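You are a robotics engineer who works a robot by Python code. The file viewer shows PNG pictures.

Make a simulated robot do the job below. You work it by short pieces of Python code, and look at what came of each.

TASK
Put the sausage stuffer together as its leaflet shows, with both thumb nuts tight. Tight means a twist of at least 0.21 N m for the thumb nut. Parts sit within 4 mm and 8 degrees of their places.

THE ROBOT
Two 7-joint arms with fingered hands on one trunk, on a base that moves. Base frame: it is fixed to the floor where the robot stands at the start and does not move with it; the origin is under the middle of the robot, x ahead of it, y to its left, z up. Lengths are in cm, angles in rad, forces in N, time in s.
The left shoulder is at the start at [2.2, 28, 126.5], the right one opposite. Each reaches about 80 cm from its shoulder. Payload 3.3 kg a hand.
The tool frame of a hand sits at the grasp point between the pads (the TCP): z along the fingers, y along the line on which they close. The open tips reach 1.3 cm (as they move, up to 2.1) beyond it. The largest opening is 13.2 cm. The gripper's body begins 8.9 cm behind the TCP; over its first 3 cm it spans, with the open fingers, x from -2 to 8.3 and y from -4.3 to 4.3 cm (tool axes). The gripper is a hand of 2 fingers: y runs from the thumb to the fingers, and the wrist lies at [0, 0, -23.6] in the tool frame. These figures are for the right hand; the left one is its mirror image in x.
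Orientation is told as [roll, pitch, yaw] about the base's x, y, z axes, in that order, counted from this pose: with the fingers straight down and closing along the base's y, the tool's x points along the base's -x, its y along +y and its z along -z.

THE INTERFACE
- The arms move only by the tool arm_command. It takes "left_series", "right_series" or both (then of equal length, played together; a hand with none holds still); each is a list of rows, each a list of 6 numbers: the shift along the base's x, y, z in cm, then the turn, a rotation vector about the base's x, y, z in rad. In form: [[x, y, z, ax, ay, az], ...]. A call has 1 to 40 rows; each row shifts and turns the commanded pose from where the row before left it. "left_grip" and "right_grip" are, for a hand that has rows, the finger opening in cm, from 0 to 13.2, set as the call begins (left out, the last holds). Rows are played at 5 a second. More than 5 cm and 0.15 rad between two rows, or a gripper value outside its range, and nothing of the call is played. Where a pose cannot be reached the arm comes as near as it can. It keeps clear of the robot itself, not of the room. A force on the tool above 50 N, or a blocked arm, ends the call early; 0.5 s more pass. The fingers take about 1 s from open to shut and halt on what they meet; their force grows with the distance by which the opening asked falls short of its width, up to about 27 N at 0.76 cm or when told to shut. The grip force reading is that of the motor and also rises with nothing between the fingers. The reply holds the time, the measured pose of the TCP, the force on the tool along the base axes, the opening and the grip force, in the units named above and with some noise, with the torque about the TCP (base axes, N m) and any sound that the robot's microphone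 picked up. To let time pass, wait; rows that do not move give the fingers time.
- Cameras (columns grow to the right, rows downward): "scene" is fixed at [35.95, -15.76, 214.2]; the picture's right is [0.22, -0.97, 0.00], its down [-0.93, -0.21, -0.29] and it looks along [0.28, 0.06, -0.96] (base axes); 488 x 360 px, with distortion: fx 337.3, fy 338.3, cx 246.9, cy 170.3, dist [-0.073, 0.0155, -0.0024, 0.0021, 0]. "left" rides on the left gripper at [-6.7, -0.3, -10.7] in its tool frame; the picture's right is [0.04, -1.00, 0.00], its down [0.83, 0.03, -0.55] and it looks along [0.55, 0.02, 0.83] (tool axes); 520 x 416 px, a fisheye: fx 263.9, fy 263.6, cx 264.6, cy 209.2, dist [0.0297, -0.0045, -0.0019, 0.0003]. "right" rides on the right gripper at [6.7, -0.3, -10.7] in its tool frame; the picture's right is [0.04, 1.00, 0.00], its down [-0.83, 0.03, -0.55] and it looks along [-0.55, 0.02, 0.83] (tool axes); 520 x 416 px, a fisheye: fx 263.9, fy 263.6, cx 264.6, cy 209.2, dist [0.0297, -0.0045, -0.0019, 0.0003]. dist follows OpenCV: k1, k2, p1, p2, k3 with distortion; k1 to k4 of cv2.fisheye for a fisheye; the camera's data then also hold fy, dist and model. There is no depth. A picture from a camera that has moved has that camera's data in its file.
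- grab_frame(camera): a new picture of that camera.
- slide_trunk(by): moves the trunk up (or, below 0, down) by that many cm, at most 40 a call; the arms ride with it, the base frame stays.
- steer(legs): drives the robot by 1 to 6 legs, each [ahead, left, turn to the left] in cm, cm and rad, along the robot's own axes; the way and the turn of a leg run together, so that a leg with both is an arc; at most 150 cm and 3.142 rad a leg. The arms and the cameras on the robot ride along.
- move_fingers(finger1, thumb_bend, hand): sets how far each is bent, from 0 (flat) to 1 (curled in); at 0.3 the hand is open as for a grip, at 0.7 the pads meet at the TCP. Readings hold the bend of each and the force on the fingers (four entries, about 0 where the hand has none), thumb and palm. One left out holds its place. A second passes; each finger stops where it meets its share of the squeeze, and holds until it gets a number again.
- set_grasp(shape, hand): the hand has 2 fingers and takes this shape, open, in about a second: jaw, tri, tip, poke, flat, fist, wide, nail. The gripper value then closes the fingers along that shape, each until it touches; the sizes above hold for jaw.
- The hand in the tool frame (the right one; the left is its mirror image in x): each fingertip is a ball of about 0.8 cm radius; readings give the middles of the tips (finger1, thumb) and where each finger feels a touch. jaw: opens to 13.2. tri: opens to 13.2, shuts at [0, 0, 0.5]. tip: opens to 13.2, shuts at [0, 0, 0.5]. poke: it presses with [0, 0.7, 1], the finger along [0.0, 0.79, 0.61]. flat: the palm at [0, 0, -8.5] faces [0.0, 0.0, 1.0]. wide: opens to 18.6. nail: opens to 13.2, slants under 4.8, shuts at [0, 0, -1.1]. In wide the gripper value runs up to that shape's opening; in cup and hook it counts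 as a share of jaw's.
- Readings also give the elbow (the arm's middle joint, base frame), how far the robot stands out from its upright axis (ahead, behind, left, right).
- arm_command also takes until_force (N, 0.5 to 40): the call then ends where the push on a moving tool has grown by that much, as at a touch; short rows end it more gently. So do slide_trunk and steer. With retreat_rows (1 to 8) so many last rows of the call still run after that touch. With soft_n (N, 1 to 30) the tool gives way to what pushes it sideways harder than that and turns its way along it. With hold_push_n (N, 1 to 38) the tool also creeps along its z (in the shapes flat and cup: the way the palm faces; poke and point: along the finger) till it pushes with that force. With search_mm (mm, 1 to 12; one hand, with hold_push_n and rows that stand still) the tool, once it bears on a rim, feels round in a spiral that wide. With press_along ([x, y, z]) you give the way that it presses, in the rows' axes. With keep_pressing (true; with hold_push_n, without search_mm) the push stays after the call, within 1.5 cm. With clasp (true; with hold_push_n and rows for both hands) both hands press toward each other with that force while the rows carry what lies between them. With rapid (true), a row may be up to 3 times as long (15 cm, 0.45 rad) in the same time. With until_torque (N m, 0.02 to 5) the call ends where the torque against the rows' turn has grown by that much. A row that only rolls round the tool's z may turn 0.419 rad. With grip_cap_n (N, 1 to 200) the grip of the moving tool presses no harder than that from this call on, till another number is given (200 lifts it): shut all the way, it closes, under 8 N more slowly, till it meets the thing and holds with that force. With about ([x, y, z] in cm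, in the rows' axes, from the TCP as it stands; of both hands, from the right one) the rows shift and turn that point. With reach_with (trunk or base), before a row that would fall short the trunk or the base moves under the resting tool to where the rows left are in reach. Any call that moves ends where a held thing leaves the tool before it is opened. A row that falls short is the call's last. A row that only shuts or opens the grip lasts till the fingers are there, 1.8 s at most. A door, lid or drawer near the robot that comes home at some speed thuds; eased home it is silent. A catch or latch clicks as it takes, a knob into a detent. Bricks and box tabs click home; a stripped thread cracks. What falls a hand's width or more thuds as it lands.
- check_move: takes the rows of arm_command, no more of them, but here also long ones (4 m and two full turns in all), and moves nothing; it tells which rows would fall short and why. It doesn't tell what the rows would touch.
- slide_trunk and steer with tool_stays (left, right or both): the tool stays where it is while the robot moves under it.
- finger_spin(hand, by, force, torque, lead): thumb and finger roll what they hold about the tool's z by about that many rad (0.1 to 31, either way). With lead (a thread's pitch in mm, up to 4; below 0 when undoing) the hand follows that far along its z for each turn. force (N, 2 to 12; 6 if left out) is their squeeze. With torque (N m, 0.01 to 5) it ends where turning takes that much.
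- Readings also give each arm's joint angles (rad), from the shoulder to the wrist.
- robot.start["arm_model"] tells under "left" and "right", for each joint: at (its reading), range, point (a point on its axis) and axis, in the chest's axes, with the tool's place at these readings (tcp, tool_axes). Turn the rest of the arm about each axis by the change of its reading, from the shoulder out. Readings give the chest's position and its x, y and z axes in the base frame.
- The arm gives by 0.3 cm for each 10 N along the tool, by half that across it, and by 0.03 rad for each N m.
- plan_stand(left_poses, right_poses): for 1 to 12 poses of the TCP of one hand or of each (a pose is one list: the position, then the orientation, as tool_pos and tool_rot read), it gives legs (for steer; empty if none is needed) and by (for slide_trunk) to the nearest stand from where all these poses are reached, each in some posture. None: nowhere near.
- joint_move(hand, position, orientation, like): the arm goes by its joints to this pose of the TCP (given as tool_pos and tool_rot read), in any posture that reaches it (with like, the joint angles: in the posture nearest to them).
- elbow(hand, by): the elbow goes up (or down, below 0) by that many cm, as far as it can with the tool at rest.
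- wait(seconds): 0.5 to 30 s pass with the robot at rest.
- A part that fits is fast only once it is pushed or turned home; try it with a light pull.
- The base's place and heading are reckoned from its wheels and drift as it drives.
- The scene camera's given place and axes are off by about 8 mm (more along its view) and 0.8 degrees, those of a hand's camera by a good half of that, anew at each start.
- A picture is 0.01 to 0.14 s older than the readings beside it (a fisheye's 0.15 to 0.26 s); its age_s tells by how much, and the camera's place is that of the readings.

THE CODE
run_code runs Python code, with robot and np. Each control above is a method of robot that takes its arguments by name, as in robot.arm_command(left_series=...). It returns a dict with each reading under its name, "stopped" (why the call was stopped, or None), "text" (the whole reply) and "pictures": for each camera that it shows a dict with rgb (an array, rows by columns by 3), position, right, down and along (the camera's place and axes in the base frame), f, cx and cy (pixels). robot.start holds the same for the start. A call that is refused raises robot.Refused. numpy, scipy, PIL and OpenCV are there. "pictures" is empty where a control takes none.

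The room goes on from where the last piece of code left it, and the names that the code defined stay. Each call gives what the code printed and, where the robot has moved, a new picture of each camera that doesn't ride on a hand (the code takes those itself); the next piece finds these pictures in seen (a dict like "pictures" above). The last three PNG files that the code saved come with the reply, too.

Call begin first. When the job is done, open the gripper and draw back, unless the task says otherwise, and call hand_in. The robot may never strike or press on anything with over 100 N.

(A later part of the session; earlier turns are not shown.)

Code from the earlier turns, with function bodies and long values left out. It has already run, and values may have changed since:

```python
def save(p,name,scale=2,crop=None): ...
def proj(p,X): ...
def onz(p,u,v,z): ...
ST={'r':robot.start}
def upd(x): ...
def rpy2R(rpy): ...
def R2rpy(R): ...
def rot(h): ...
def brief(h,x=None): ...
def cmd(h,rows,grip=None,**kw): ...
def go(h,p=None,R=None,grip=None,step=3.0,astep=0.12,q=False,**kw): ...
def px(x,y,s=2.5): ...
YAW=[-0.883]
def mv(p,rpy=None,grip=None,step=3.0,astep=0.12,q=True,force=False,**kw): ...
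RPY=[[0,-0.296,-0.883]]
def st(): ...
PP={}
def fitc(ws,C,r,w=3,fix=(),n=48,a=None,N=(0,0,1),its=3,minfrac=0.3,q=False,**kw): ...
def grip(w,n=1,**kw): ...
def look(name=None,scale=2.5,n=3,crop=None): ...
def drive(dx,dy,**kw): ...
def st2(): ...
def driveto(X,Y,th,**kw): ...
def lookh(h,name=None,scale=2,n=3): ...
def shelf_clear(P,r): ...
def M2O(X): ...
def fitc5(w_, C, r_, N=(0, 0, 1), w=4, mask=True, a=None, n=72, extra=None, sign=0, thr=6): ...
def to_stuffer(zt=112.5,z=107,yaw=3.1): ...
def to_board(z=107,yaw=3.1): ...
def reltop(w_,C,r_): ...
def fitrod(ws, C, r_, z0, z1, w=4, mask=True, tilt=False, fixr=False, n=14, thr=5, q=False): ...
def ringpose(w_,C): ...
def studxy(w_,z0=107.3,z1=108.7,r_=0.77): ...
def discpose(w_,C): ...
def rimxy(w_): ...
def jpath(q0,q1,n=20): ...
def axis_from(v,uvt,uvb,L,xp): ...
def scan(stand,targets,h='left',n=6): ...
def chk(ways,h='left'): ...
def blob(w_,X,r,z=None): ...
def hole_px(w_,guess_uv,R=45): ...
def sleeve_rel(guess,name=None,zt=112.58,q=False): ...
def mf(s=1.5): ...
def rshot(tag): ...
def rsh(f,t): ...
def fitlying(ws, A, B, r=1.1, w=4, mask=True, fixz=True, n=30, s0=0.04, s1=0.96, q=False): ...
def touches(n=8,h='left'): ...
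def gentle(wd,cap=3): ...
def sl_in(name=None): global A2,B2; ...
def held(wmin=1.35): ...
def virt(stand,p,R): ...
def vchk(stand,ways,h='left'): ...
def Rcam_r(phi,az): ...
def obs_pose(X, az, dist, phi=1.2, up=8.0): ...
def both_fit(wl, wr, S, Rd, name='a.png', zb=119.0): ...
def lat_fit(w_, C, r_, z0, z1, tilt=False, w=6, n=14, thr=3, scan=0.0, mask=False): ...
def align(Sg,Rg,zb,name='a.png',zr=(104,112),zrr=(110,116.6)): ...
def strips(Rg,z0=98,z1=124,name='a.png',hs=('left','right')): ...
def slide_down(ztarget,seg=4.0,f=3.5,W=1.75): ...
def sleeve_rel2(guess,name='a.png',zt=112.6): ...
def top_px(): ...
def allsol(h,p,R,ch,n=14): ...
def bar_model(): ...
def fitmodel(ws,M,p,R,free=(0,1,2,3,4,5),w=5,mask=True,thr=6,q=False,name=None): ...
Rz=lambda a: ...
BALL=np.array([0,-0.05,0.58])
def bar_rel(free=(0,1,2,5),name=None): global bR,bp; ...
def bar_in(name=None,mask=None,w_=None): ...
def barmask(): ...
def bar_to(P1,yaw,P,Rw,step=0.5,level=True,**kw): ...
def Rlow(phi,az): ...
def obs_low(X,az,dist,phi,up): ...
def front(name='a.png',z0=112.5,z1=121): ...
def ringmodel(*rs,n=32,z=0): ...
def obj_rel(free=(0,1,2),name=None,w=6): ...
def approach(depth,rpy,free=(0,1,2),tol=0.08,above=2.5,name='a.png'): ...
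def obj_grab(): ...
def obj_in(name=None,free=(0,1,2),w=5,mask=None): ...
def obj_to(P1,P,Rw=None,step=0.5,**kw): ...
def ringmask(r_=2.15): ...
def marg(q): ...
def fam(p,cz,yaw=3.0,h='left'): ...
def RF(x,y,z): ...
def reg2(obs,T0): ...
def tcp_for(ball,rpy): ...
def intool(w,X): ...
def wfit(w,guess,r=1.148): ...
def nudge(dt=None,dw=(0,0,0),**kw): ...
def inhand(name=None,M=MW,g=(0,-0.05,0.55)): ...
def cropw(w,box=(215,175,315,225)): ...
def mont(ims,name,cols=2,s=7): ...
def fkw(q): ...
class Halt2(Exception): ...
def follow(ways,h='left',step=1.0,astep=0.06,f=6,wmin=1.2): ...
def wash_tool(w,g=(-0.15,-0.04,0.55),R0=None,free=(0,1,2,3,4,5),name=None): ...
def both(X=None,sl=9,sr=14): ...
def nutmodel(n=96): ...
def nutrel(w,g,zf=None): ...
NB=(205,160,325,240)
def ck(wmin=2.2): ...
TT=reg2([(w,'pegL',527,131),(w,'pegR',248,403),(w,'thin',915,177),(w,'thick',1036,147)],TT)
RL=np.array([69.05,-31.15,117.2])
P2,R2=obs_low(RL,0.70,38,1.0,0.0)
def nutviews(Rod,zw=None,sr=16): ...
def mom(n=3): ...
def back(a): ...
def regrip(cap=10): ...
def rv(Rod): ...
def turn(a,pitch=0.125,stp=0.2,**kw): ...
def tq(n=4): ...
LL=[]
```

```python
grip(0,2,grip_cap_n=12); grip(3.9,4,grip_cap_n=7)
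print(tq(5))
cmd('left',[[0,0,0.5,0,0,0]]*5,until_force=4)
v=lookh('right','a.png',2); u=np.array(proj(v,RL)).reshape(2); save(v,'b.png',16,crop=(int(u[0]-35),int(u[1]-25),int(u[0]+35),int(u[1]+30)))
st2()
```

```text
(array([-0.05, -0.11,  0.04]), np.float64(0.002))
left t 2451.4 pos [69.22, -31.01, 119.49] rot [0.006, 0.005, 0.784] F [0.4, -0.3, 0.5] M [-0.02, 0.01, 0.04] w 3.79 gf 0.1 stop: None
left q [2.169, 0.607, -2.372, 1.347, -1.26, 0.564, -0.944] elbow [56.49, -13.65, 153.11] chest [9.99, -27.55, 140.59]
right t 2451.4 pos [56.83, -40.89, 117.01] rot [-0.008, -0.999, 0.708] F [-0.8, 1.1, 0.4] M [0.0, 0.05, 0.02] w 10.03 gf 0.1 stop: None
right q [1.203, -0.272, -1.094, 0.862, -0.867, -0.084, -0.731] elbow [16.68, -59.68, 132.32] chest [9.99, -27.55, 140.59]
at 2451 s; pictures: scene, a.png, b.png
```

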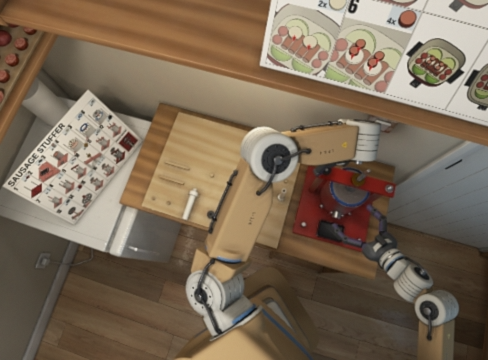

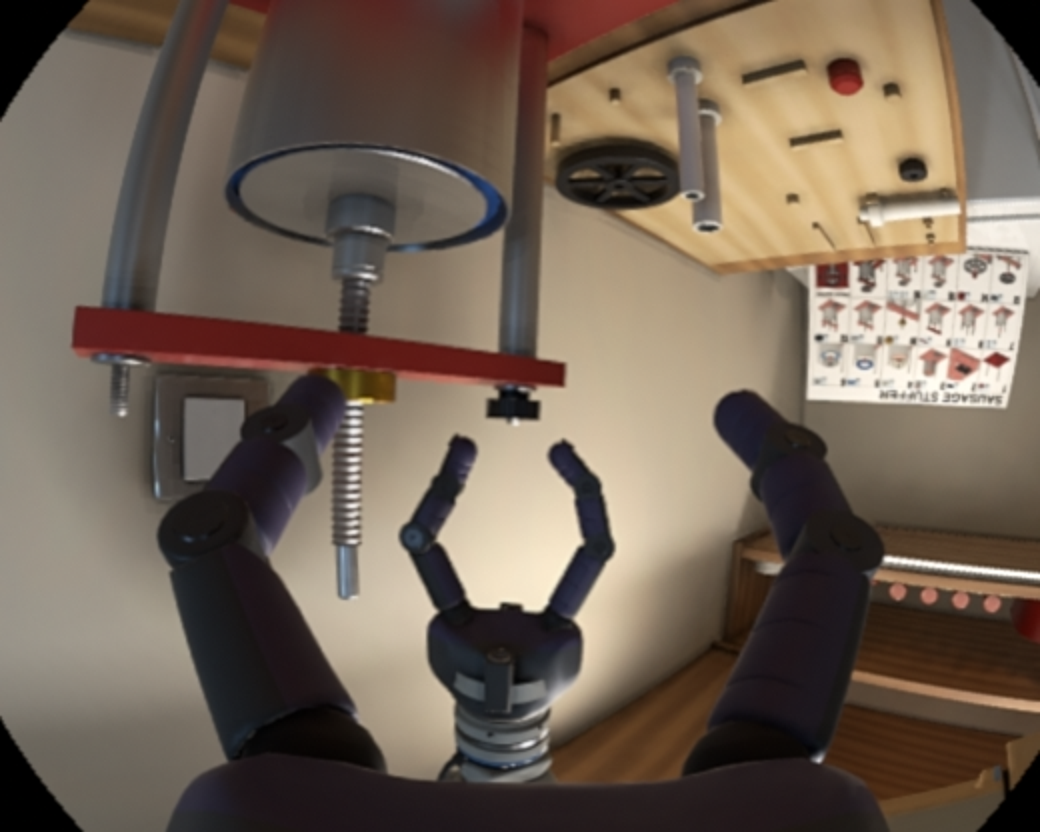

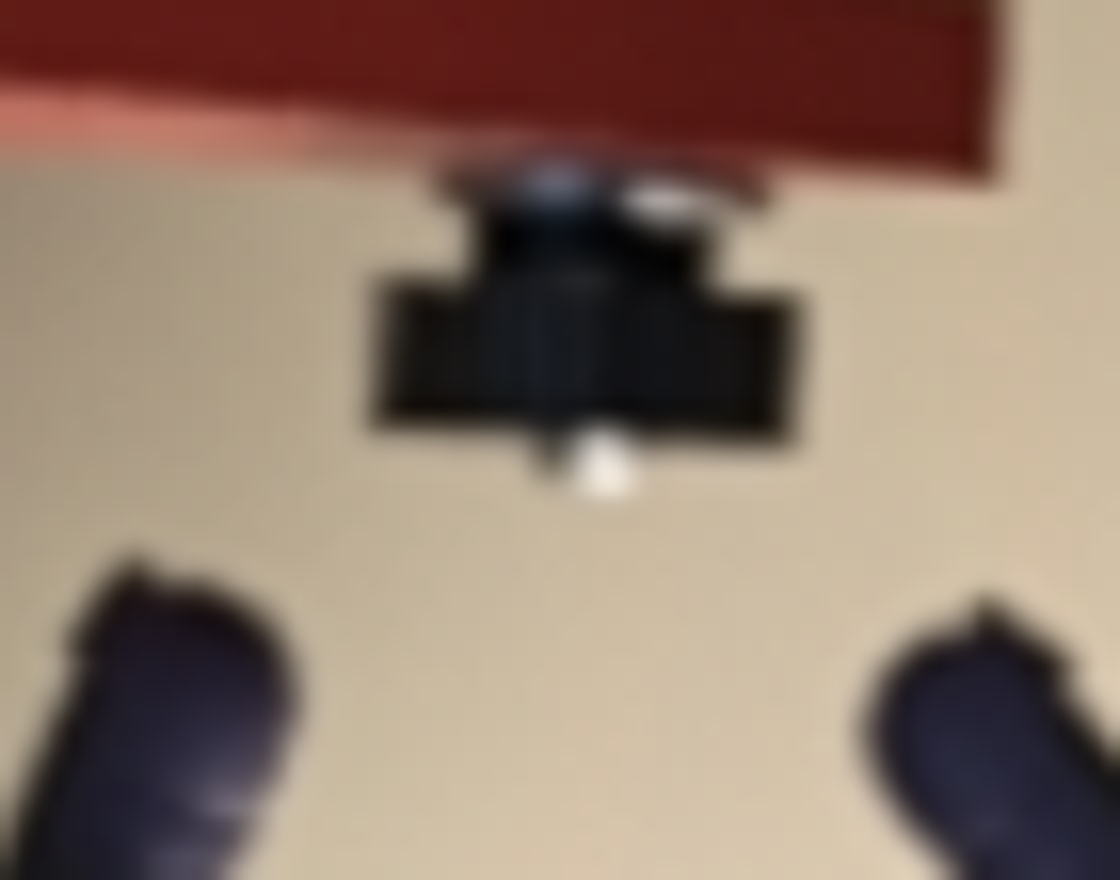

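```python
go('right',P2,R2); go('right',RF(45,-18,114),rpy2R([0,-0.9,0.0]))
e=R2rpy(rot('left')); YAW[0]=e[2]; RPY[0]=[e[0],e[1],YAW[0]]
mv([69.2,-31,119.6],[0,0,2.6],until_force=6)
mv([62,-30.5,119.6],[0,0,2.6],until_force=6)
mv(RF(39,32,107),[0,0,2.6],until_force=6)
st()
drive(-1.5,4); driveto(8,-19,-0.42)
e=R2rpy(rot('left')); YAW[0]=e[2]%(2*np.pi); RPY[0]=[e[0],e[1],YAW[0]]
w=look('a.png',2); st2()
```

```text
right t 2452.8 pos [49.28, -47.38, 116.95] rot [-0.008, -0.999, 0.708] F [-0.7, -0.7, -0.8] M [-0.02, -0.02, 0.0] w 10.03 gf 0.1 stop: None
right t 2456.0 pos [28.67, -71.33, 114.27] rot [-0.005, -0.902, 0.002] F [-0.5, 0.0, -0.5] M [0.03, 0.0, 0.01] w 10.03 gf 0.0 stop: None
left t 2471.1 pos [60.01, -31.86, 107.0] rot [0.0, 0.002, 2.605] F [0.7, -0.2, -0.5] M [-0.04, -0.03, -0.02] w 3.79 gf 0.1 stop: None
left q [1.881, 0.7, -2.201, 1.777, -1.105, 0.141, 1.285] elbow [59.13, -13.17, 145.95] chest [9.83, -27.74, 140.34]
shelf 6.5
drive None [7.87, -23.11, -0.781]
drive None [7.82, -19.11, -0.433]
left t 2475.9 pos [57.04, -6.22, 107.05] rot [0.005, -0.005, 2.956] F [-0.1, 0.3, -0.7] M [-0.01, -0.01, -0.03] w 3.79 gf 0.1 stop: None
left q [1.878, 0.702, -2.201, 1.772, -1.101, 0.148, 1.279] elbow [49.64, 11.03, 146.27] chest [8.39, -19.33, 140.4]
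right t 2475.9 pos [41.12, -53.85, 114.13] rot [-0.004, -0.9, 0.35] F [0.0, 0.0, -0.2] M [0.0, -0.02, 0.02] w 10.03 gf 0.2 stop: None
right q [0.688, 0.911, -0.688, 2.131, -0.96, -0.426, -0.133] elbow [1.3, -71.28, 126.9] chest [8.39, -19.33, 140.4]
at 2476 s; pictures: scene, a.png
```

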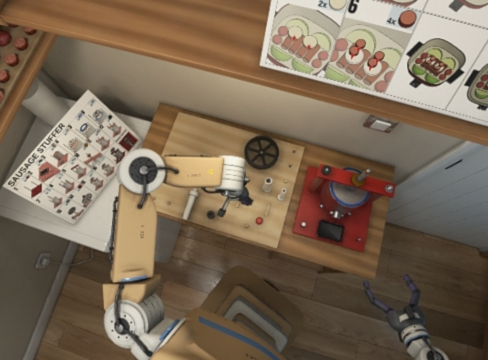

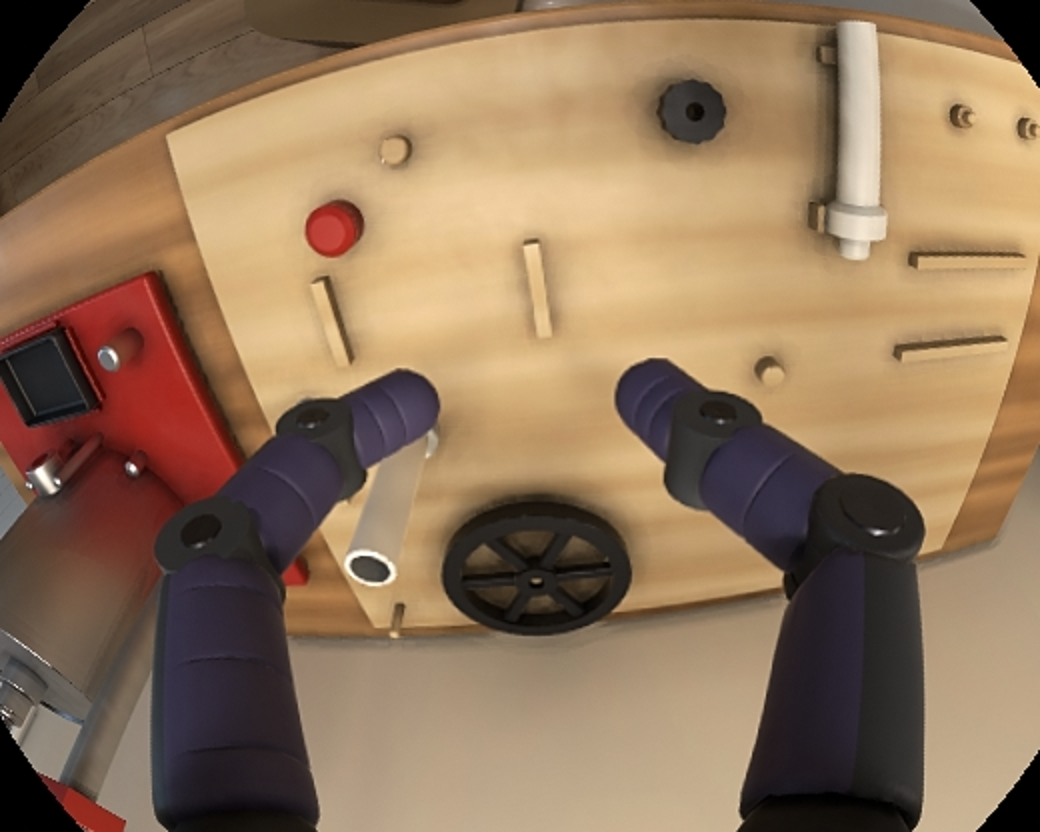

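```python
TT=reg2([(w,'n1',694,111),(w,'thick',371,567),(w,'pegL',108,357)],TT)
N1=M2O(PP['n1']); N1[2]=92.35; print(N1)
BYn=-0.060+TT[2]; RN=[0,0,np.pi+BYn-0.262]
mv(tcp_for(N1+[0,0,6],RN),RN,until_force=6,grip=4.0)
wb=look(None)
mv(tcp_for(N1+[0,0,1.5],RN),RN,until_force=4)
wc=look(None); save(wc,'a.png',9,crop=(190,130,340,230))
c=fitc([w,wb,wc],N1,0.42,w=3); N1=c[:3]; c,rel=nutrel(wc,N1)
```

```text
T [-1.506 -0.083 -0.01  -0.168] res [-1.   0.1  2.1  0.7 -0.6 -1.4]
[52.422  2.138 92.35 ]
[52.421  2.196 92.231  0.424] views 3 pts 144 mad 0.23
nut top [52.36  2.17 92.23] rel ball [-0.13 -0.23 -1.7 ] tool [-0.06  0.25  1.7 ]
at 2484 s; pictures: scene, a.png
```

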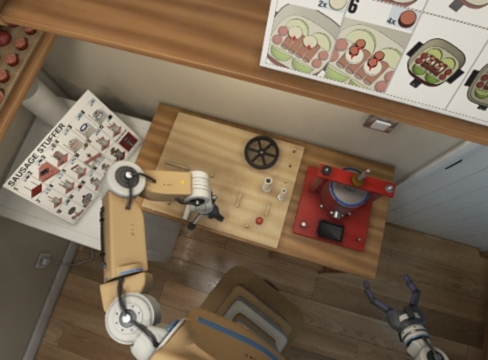

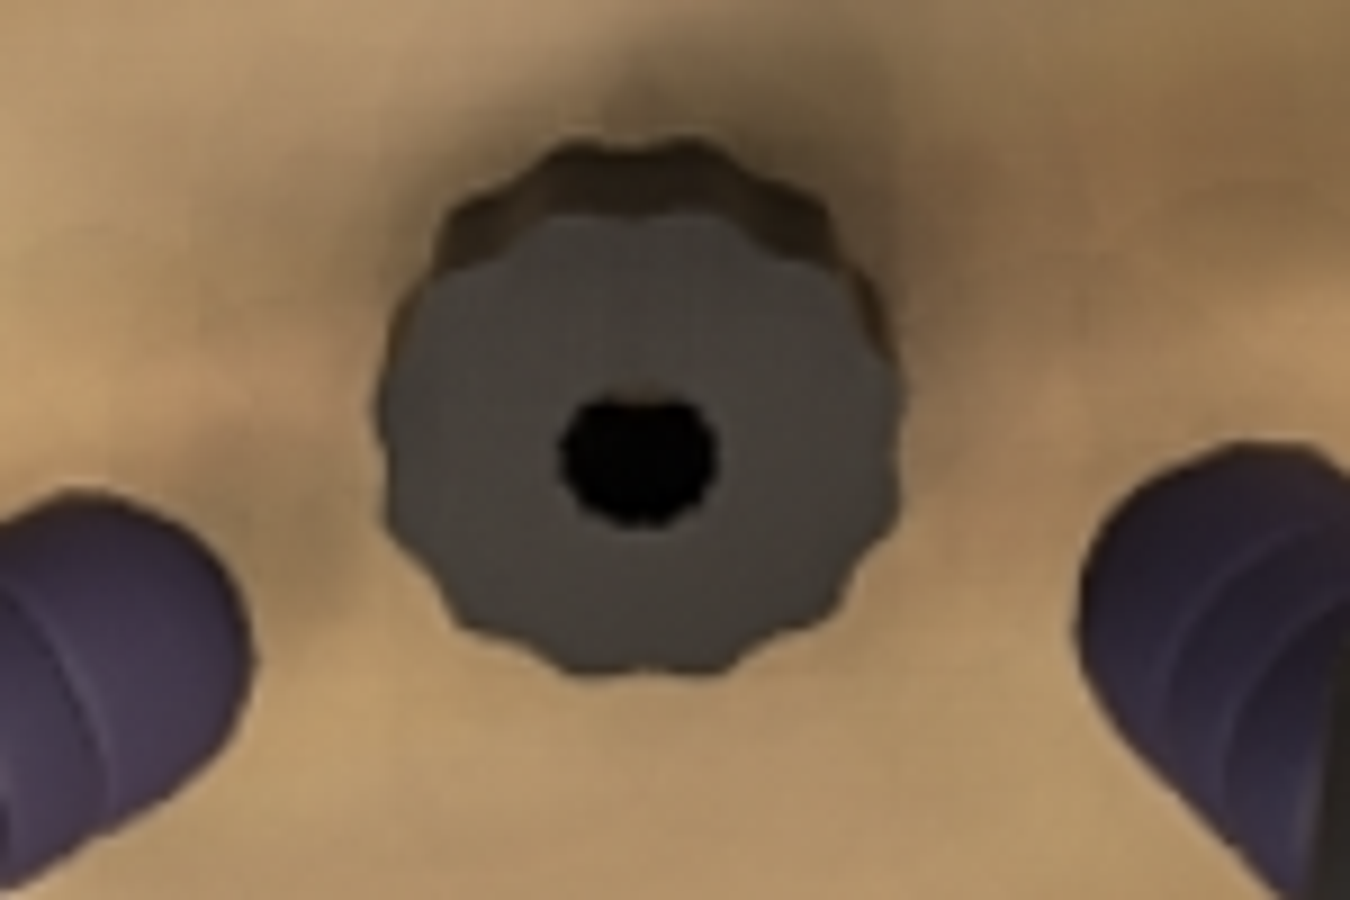

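```python
N1[2]=92.28
cmd('left',[[-0.11/4,-0.23/4,-2.2/4,0,0,0]]*4+[[0]*6],until_force=2.5); brief('left')
wd=look(None); c,rel=nutrel(wd,N1)
c2=fitc([wd],c,1.466,fix=(3,),w=3); print(intool(wd,c2)-BALL)
for i in range(2):
    if np.abs(rel[:2]).max()>0.06:
        nudge(None,[rel[0]*0.8,rel[1]*0.8,0]); wd=look(None); c,rel=nutrel(wd,N1)
save(wd,'a.png',9,crop=(190,155,340,250))
```

```text
left t 2485.7 pos [52.31, 1.9, 92.56] rot [0.002, 0.005, 2.809] F [-0.5, -0.1, 0.0] M [-0.01, 0.0, 0.01] w 3.93 gf 0.0 stop: None
nut top [52.46  2.09 92.28] rel ball [0.13 0.16 0.28] tool [ 0.08 -0.19 -0.28]
[52.378  2.132 92.402  1.466] views 1 pts 44 mad 0.59
[-0.016 -0.201 -0.403]
nut top [52.38  2.2  92.28] rel ball [-0.15 -0.11  0.48] tool [-0.1   0.15 -0.48]
nut top [52.44  2.22 92.28] rel ball [0.04 0.02 0.38] tool [ 0.03 -0.03 -0.38]
at 2489 s; pictures: scene, a.png
```

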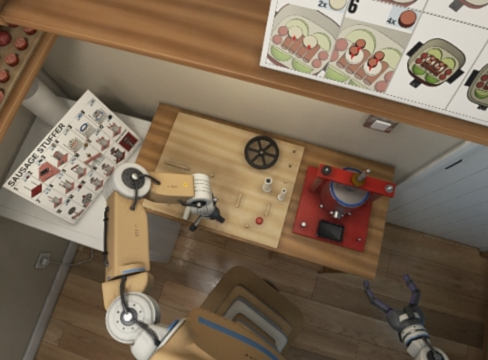

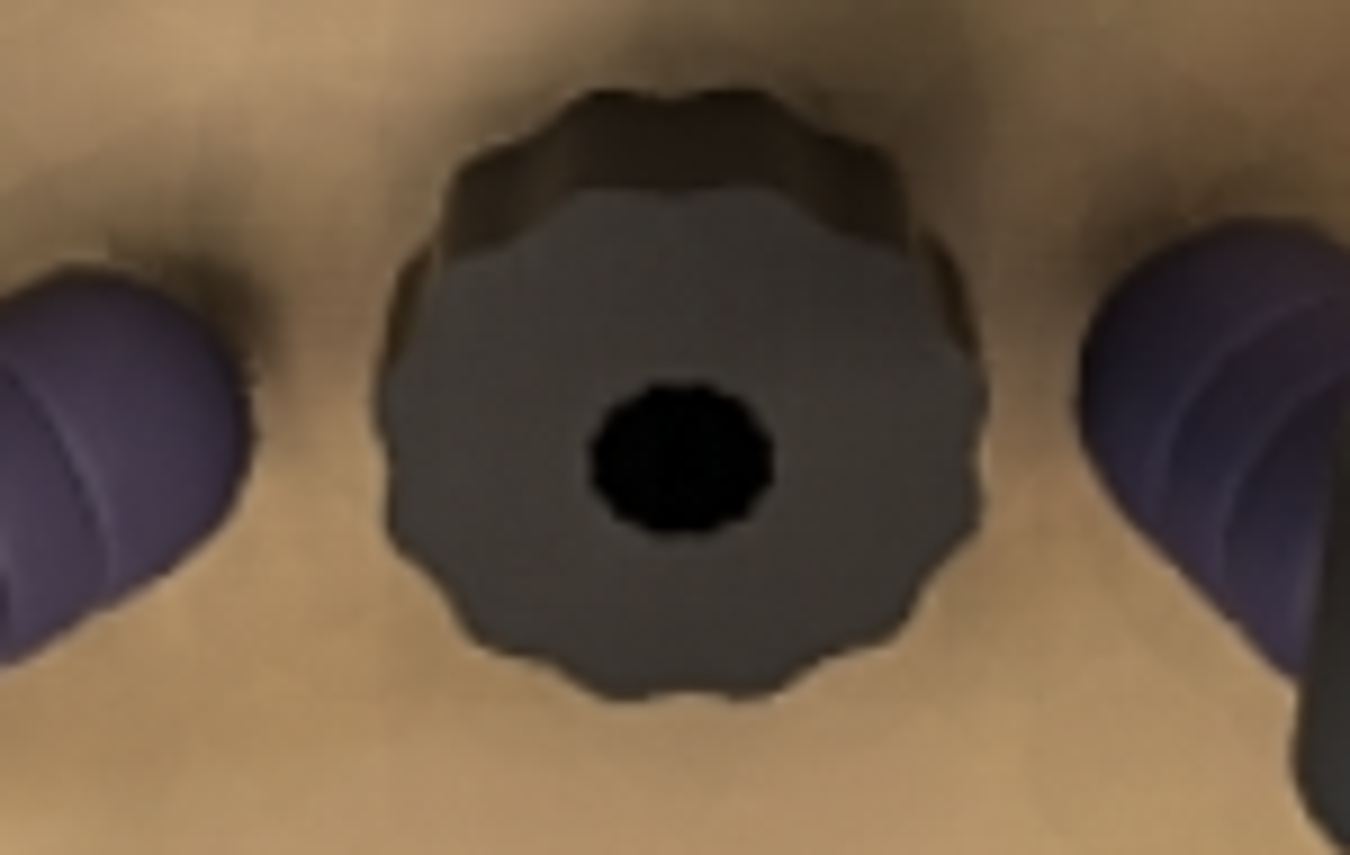

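```python
nudge(None,[0,0,-0.12],until_force=2.5)
wd=look(None); c,rel=nutrel(wd,N1)
L=[cropw(wd,NB)]
if np.abs(rel[:2]).max()<0.14:
    gentle(2.85); touches(4)
    grip(0,3,grip_cap_n=7); touches(2)
    L.append(cropw(look(None),NB))
    cmd('left',[[0,0,0.25,0,0,0]]*7,until_force=4); L.append(cropw(look(None),NB)); touches(2)
    upd(robot.wait(seconds=15)); L.append(cropw(look(None),NB)); touches(2)
mont(L,'a.png',s=6)
```

```text
nut top [52.38  2.13 92.28] rel ball [ 0.03 -0.02  0.65] tool [ 0.03  0.01 -0.65]
touch [[0.02, 1.41, 0.49], [-0.01, -1.48, 0.4]] tips [[-0.01, 1.95, 0.55], [-0.02, -2.23, 0.33]] w 2.82 ff 1.8 1.8 F [-0.12, 0.04, -0.22]
touch [[-0.03, 1.4, 0.4], [0.02, -1.52, 0.4]] tips [[0.04, 1.99, 0.34], [0.1, -2.09, 0.48]] w 2.73 ff 5.8 5.7 F [0.04, -0.1, 0.05]
touch [[0.02, 1.38, 0.36], [-0.02, -1.48, 0.36]] tips [[0.04, 1.99, 0.34], [0.1, -2.09, 0.48]] w 2.73 ff 5.7 5.7 F [0.45, -0.08, -0.45]
touch [[0.04, 1.44, 0.52], [0.0, -1.48, 0.41]] tips [[0.0, 2.0, 0.48], [0.1, -2.09, 0.48]] w 2.58 ff 5.8 5.9 F [0.04, -0.12, 0.32]
at 2518 s; pictures: scene, a.png
```

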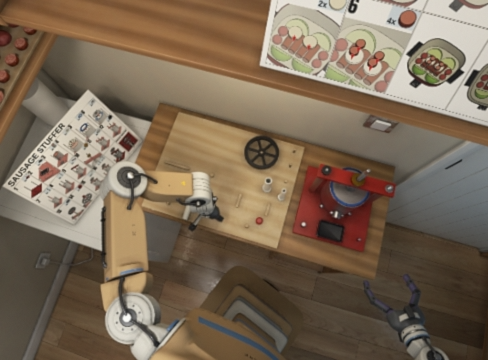

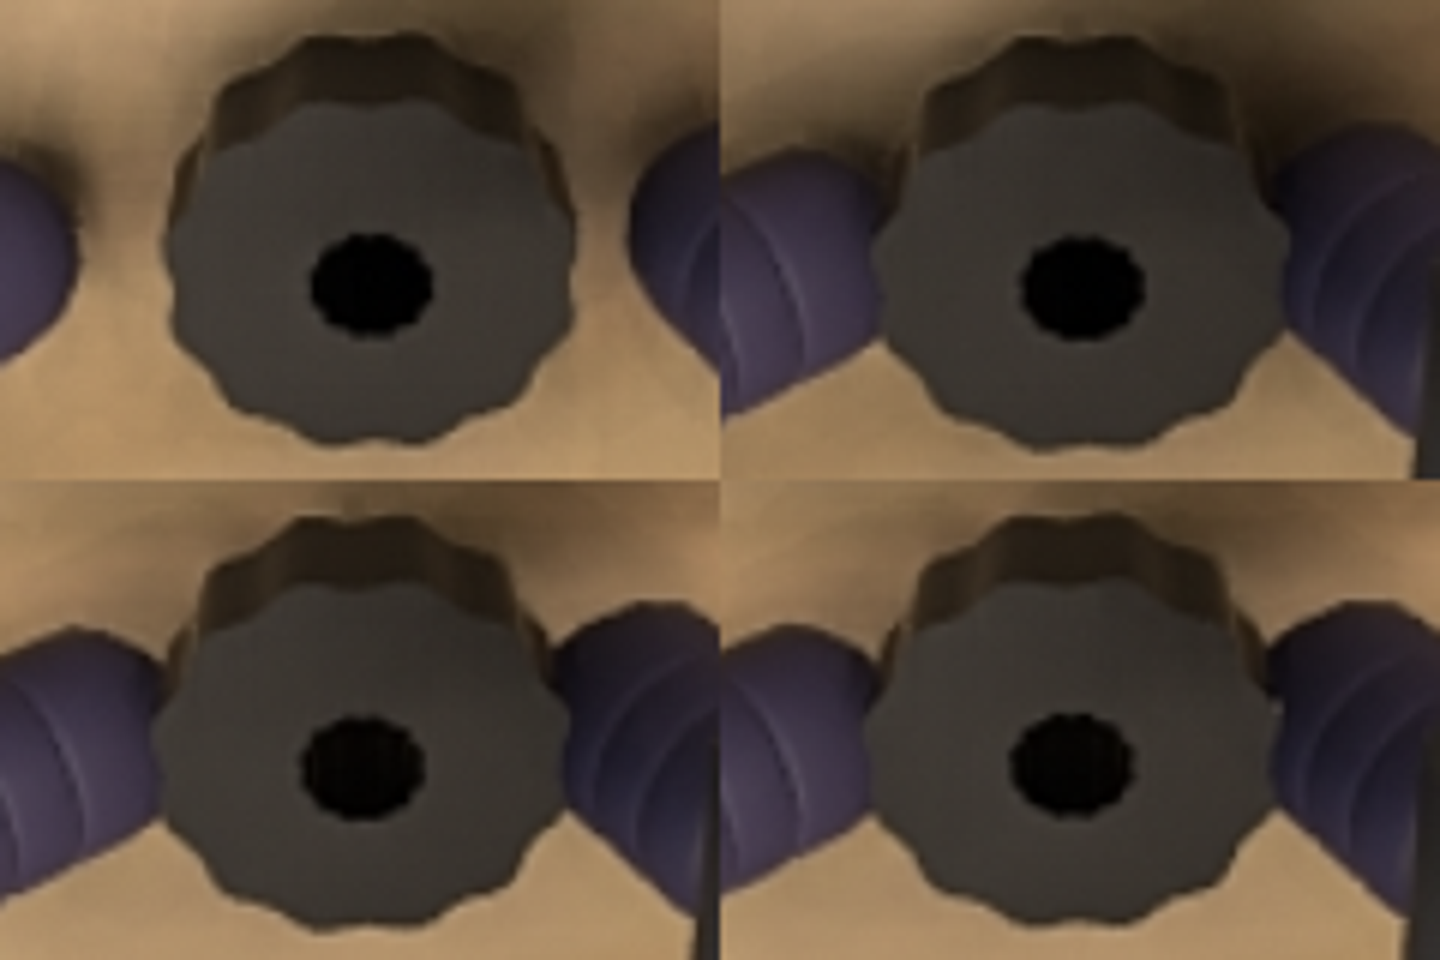

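```python
L=[]
mv([54,0,98],step=0.8,until_force=6); ck()
mv(RF(37,32,106),step=1.0,until_force=6); ck(); L.append(cropw(look(None),NB))
driveto(7.6,-19.5,-0.784,until_force=10); ck()
drive(0.3,-27,until_force=10); ck()
w=look('b.png',2); L.append(cropw(w,NB)); mont(L,'a.png',s=6); st2()
```

```text
drive None [7.63, -19.41, -0.775]
drive None [8.12, -46.67, -0.773]
left t 2535.9 pos [56.75, -49.01, 105.91] rot [0.002, -0.002, 2.477] F [0.3, 0.4, 0.0] M [0.03, -0.01, 0.01] w 2.58 gf 6.5 stop: None
left q [1.728, 0.792, -2.0, 1.857, -1.234, 0.017, 1.148] elbow [58.15, -29.77, 143.22] chest [8.34, -47.11, 140.82]
right t 2535.9 pos [27.88, -90.38, 114.18] rot [0.0, -0.9, 0.017] F [0.0, 0.2, 0.4] M [-0.04, 0.01, 0.0] w 10.03 gf 0.0 stop: None
right q [0.675, 0.908, -0.686, 2.124, -0.951, -0.429, -0.148] elbow [-15.29, -93.24, 127.14] chest [8.34, -47.11, 140.82]
at 2536 s; pictures: scene, b.png, a.png
```

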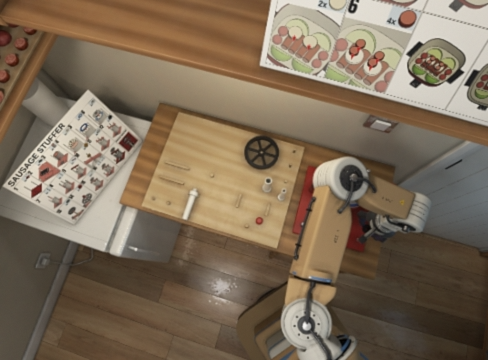

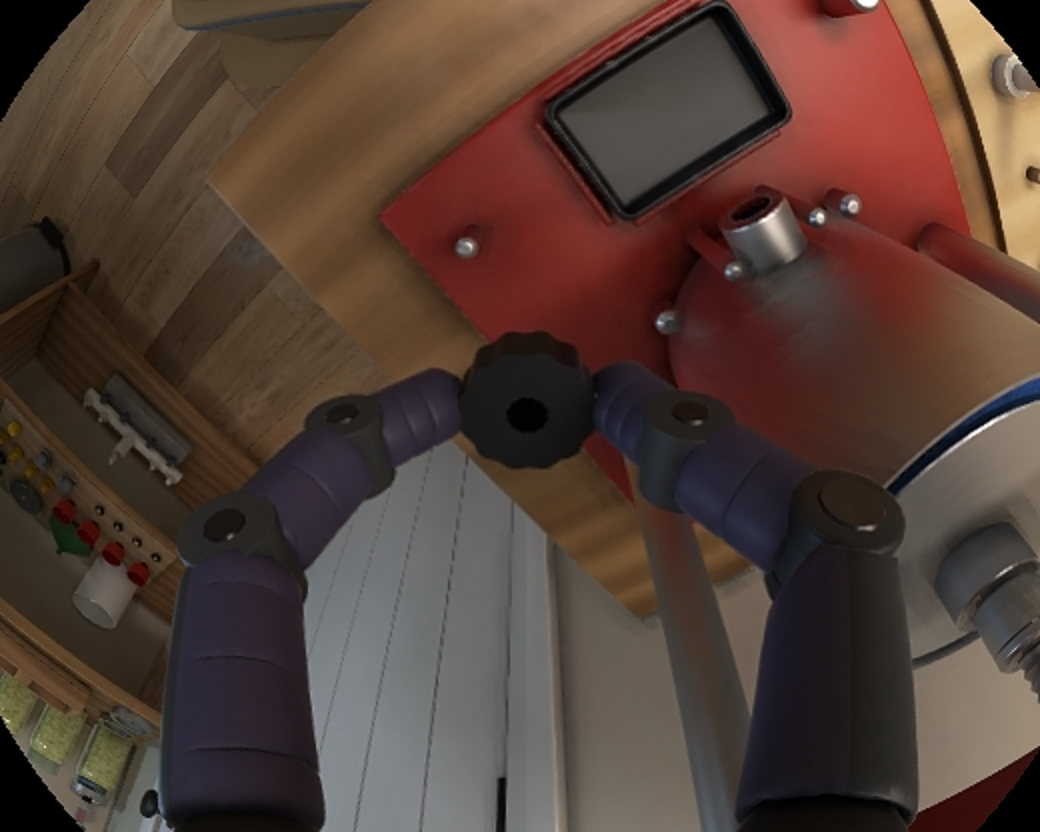

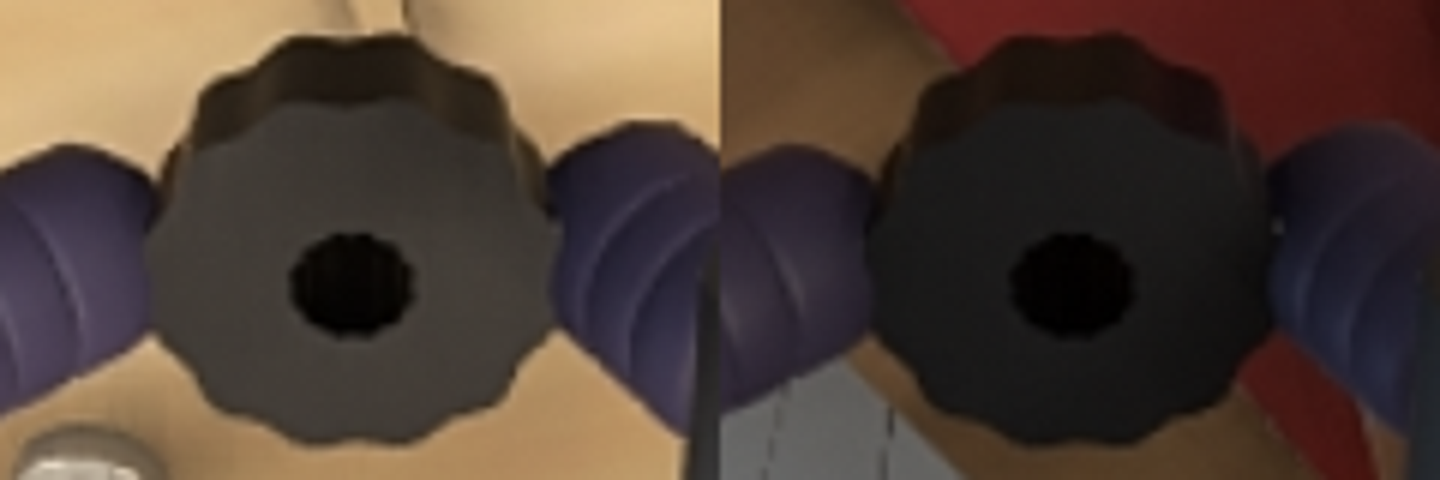

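```python
TT=reg2([(w,'pegR',466,247),(w,'pNR',667,321),(w,'pNL',851,205),(w,'pinL',818,217),(w,'pinR',733,271)],TT)
RRo=M2O(PP['RR']); print(RRo)
e=R2rpy(rot('left')); YAW[0]=e[2]%(2*np.pi); RPY[0]=[e[0],e[1],YAW[0]]
RW=[0,0,2.75]
chk([([58,-50,113],rpy2R(RW)),([61.5,-50.3,119.8],rpy2R(RW)),(RRo+[0,0,2.6],rpy2R(RW)),(RRo+[0,0,0],rpy2R(RW))])
mv([58,-50,112.5],RW,step=0.8,astep=0.06,until_force=6); ck()
mv([61.5,-50.3,119.8],RW,step=0.8,until_force=6); ck()
w1=look('a.png',2); st()
```

```text
T [-1.393  0.228 -0.004  0.163] res [-0.3  0.2 -0.2 -0.3 -0.5  0.1 -0.1  0.3  1.1 -0.4]
[ 68.237 -50.84  117.314]
every row is in reach
left t 2544.1 pos [61.6, -50.08, 119.68] rot [0.005, 0.004, 2.749] F [-0.1, 0.1, 1.0] M [0.0, 0.01, 0.0] w 2.58 gf 6.9 stop: None
left q [2.19, 0.7, -2.206, 1.689, -1.302, 0.428, 1.279] elbow [55.5, -29.87, 153.52] chest [8.31, -47.09, 140.93]
shelf 2.6
at 2544 s; pictures: scene, a.png
```

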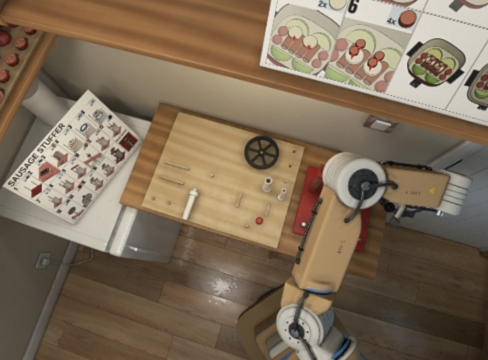

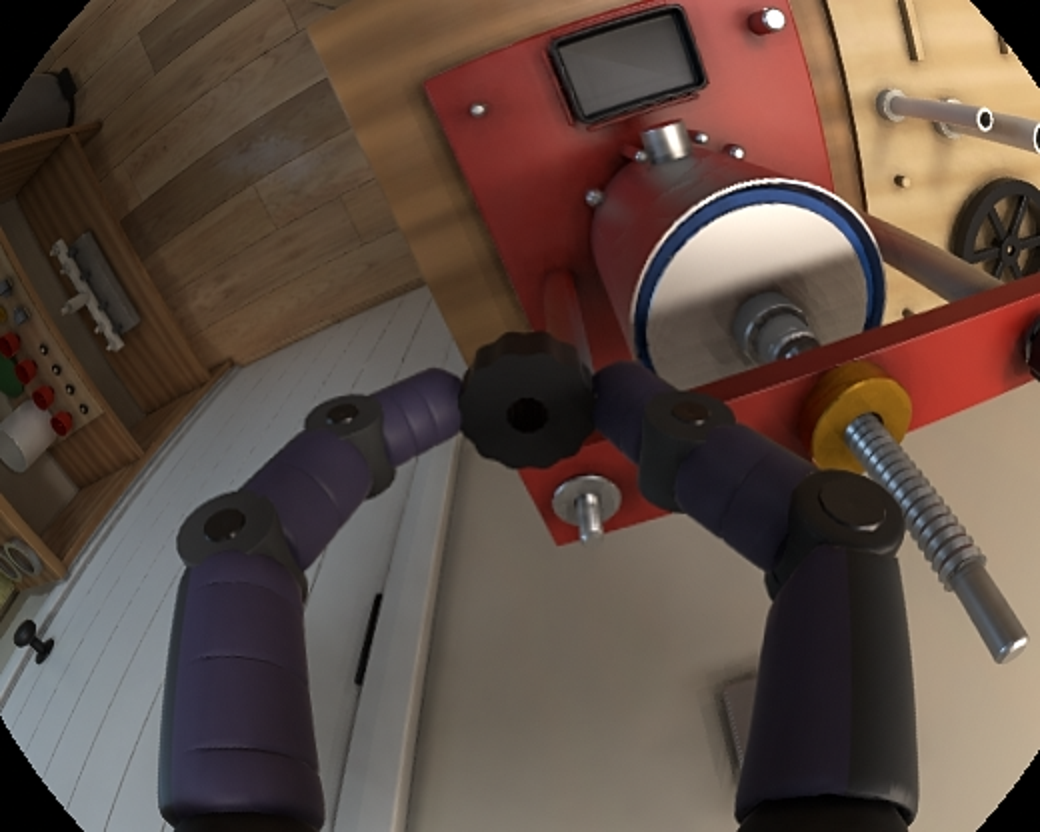

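```python
g=onz(w1,*px(586,501,2),115.5); g2=onz(w1,*px(591,537,2),117.2); print(g,g2)
RRo=np.array([(g[0]+g2[0])/2,(g[1]+g2[1])/2,117.2])
RW=[0,0,2.3]; Rw=rpy2R(RW)
mv([62.5,-51,119.7],RW,step=0.8,astep=0.06,until_force=5); ck()
mv(RRo+[0,0,2.35]+2.0*Rw[:,0],RW,step=0.8,astep=0.06,until_force=5); ck()
P,R=obs_low(RRo,0.70,28.5,1.0,0.0); P2,R2=obs_low(RRo,0.70,38,1.0,0.0)
chk([(P2,R2),(P,R)],'right')
go('right',P2,R2); go('right',P,R,until_force=8)
w3=look(None); v3=lookh('right',None); st()
save(w3,'a.png',8,crop=(215,95,315,240))
u=np.array(proj(v3,RRo)).reshape(2); print(u)
save(v3,'b.png',16,crop=(215,185,285,240))
cw=fitc([w3],[RRo[0],RRo[1],115.5],1.148,fix=(3,),w=4); print(intool(w3,cw))
cr=fitc([w3],[cw[0],cw[1],cw[2]+1.85],0.30,fix=(2,3),w=2); print(intool(w3,cr))
cn=fitc([w3],w3['tp']+w3['tR']@np.array([0.03,-0.0,-0.05]),0.42,fix=(2,3),w=2); print(intool(w3,cn))
```

```text
[ 68.144 -50.879 115.5  ] [ 68.18  -50.869 117.2  ]
every row is in reach
right t 2554.4 pos [48.51, -66.95, 116.78] rot [-0.001, -1.002, 0.696] F [-0.5, 0.2, 0.3] M [0.0, -0.03, 0.01] w 10.03 gf 0.1 stop: None
right t 2559.2 pos [56.08, -60.9, 117.11] rot [0.0, -1.0, 0.698] F [-0.4, 0.0, 0.0] M [-0.02, 0.02, -0.04] w 10.03 gf 0.0 stop: None
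left t 2560.2 pos [69.41, -52.24, 119.49] rot [-0.001, 0.004, 2.299] F [0.0, 0.1, -0.4] M [0.04, 0.01, -0.01] w 2.58 gf 7.1 stop: None
left q [2.098, 0.497, -2.386, 1.162, -1.248, 0.623, 0.508] elbow [54.88, -35.76, 152.47] chest [8.66, -46.79, 140.99]
shelf 2.8
[259.135 206.518]
[ 68.108 -50.855 115.791   1.148] views 1 pts 48 mad 0.22
[-1.922  0.061  3.691]
[ 68.093 -50.844 117.641   0.3  ] views 1 pts 23 mad 0.31
[-1.932  0.063  1.841]
[ 69.387 -52.251 119.54    0.42 ] views 1 pts 48 mad 0.21
[-0.013  0.032 -0.05 ]
at 2560 s; pictures: scene, a.png, b.png
```

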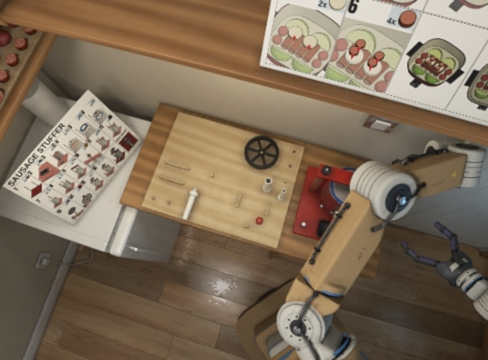

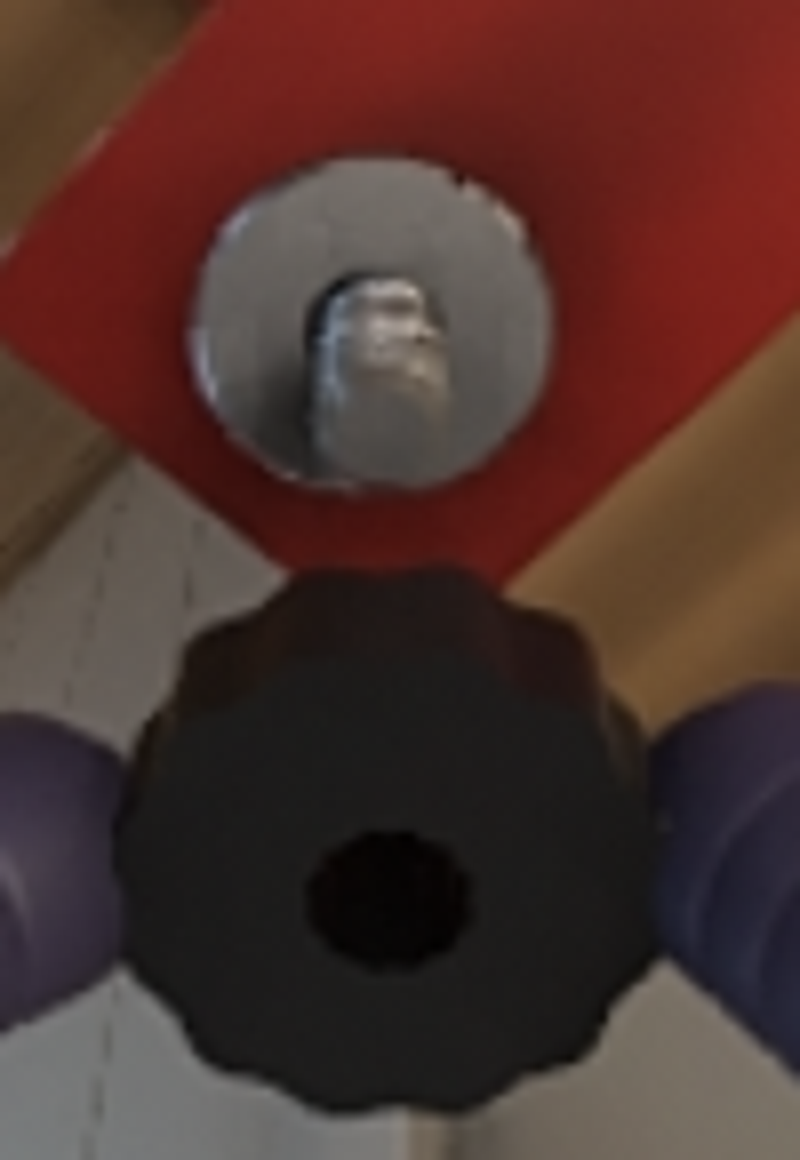

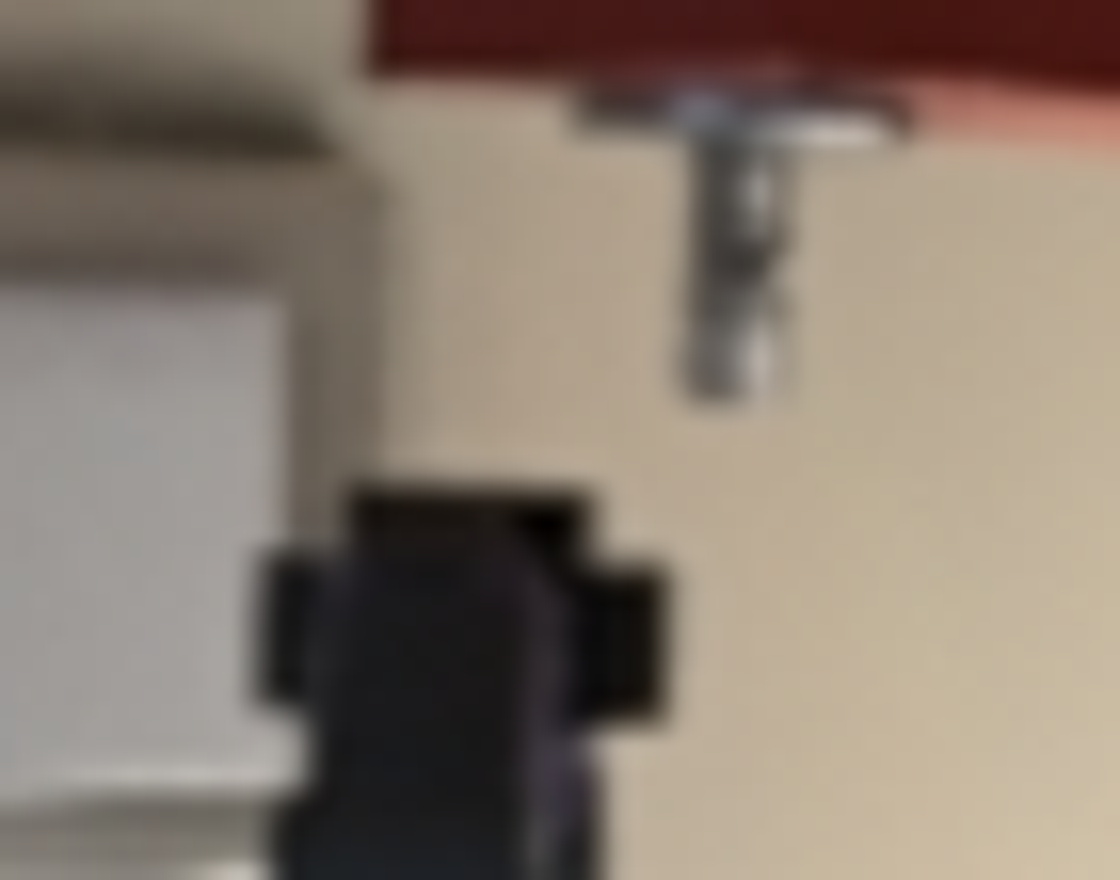

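```python
dd=rot('left')@np.array([-1.82,0.0,0])+[0,0,-0.25]
cmd('left',[list(dd/4)+[0,0,0]]*4+[[0]*6],until_force=3)
w4,v4=nutviews(RRo)
cw=fitc([w4],[68.15,-50.87,115.5],1.148,fix=(2,3),a=None,w=3,minfrac=0.1); print(intool(w4,cw))
```

```text
tp [ 68.33 -50.9  119.21] u [259.132 206.633]
[ 68.204 -50.743 115.5     1.148] views 1 pts 28 mad 0.32
[-0.216 -0.006  3.709]
at 2563 s; pictures: scene, a.png, b.png
```

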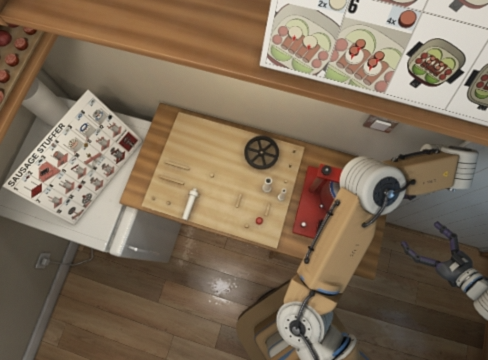

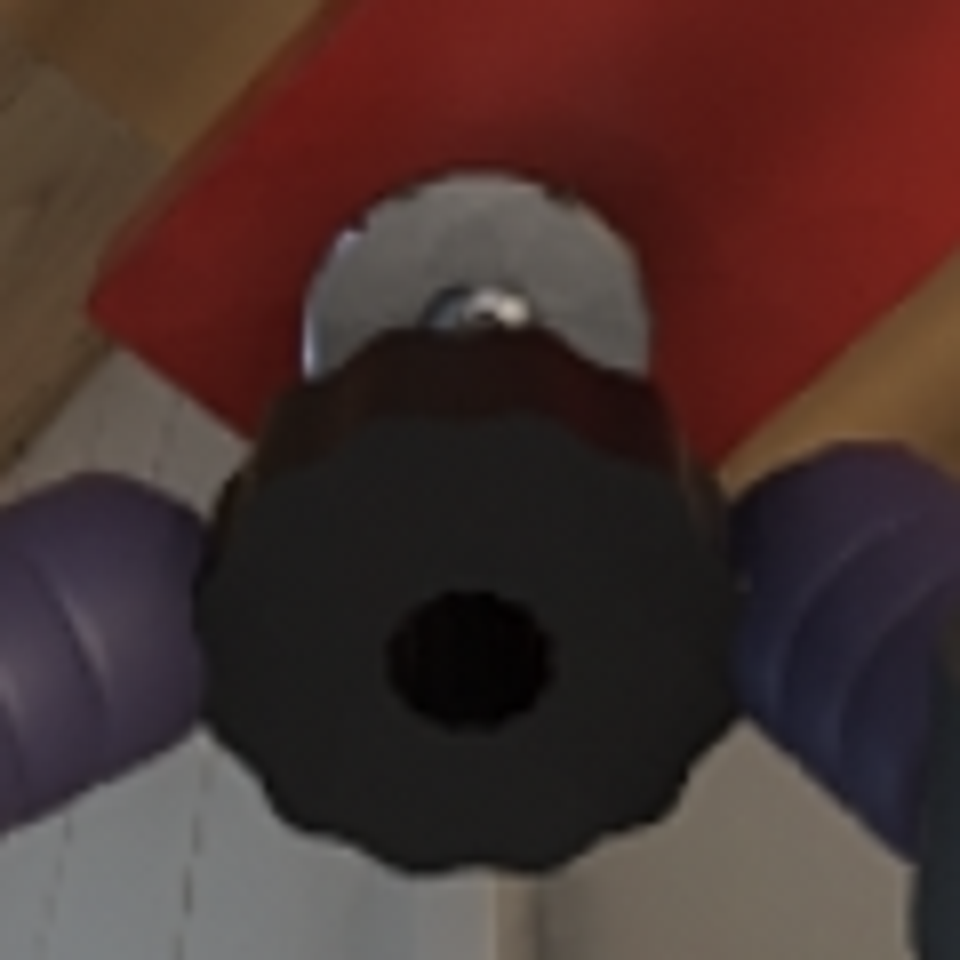

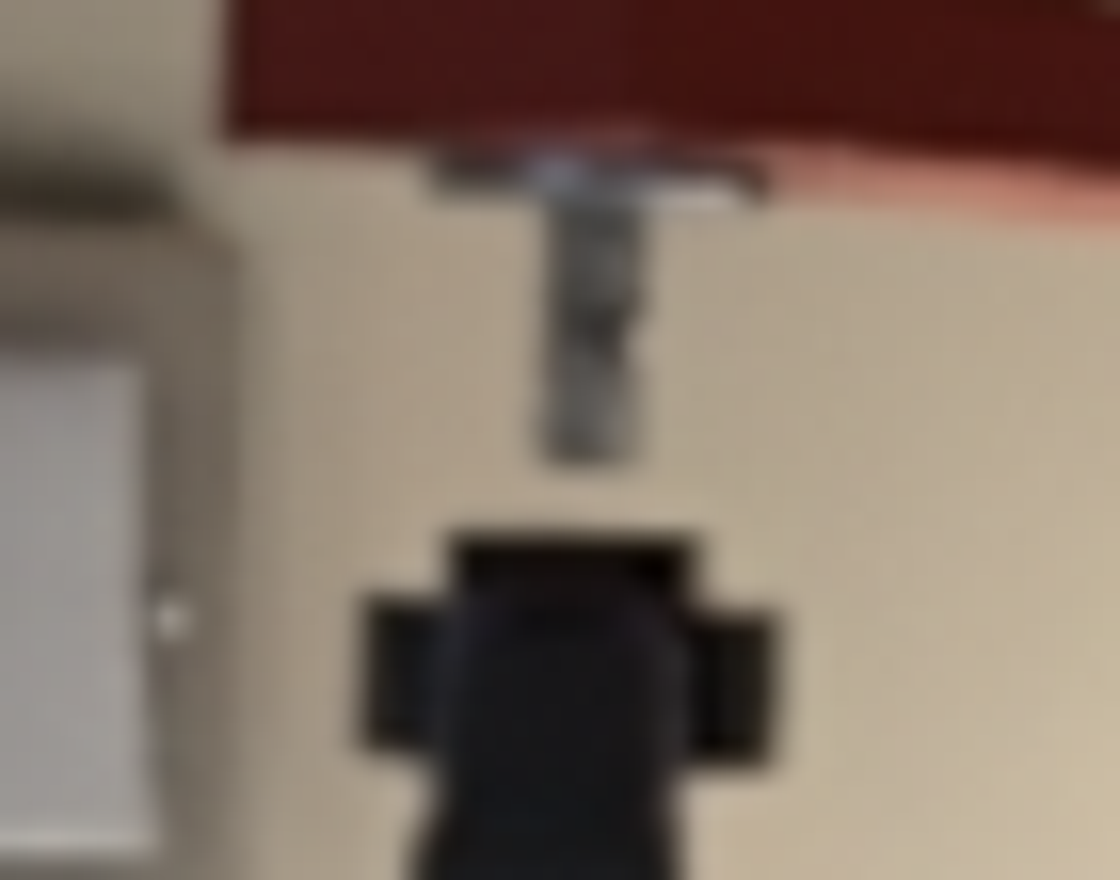

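```python
nudge([-0.07,-0.05,0],[0,0,-0.25],until_force=2.5)
w4,v4=nutviews(RRo)
cw=fitc([w4],[68.2,-50.8,115.45],1.148,fix=(2,3),a=None,w=3,minfrac=0.1); print(intool(w4,cw))
```

```text
tp [ 68.32 -50.98 119.02] u [259.149 206.633]
[ 68.217 -50.933 115.45    1.148] views 1 pts 25 mad 0.38
[-0.118  0.05   3.57 ]
at 2565 s; pictures: scene, a.png, b.png
```

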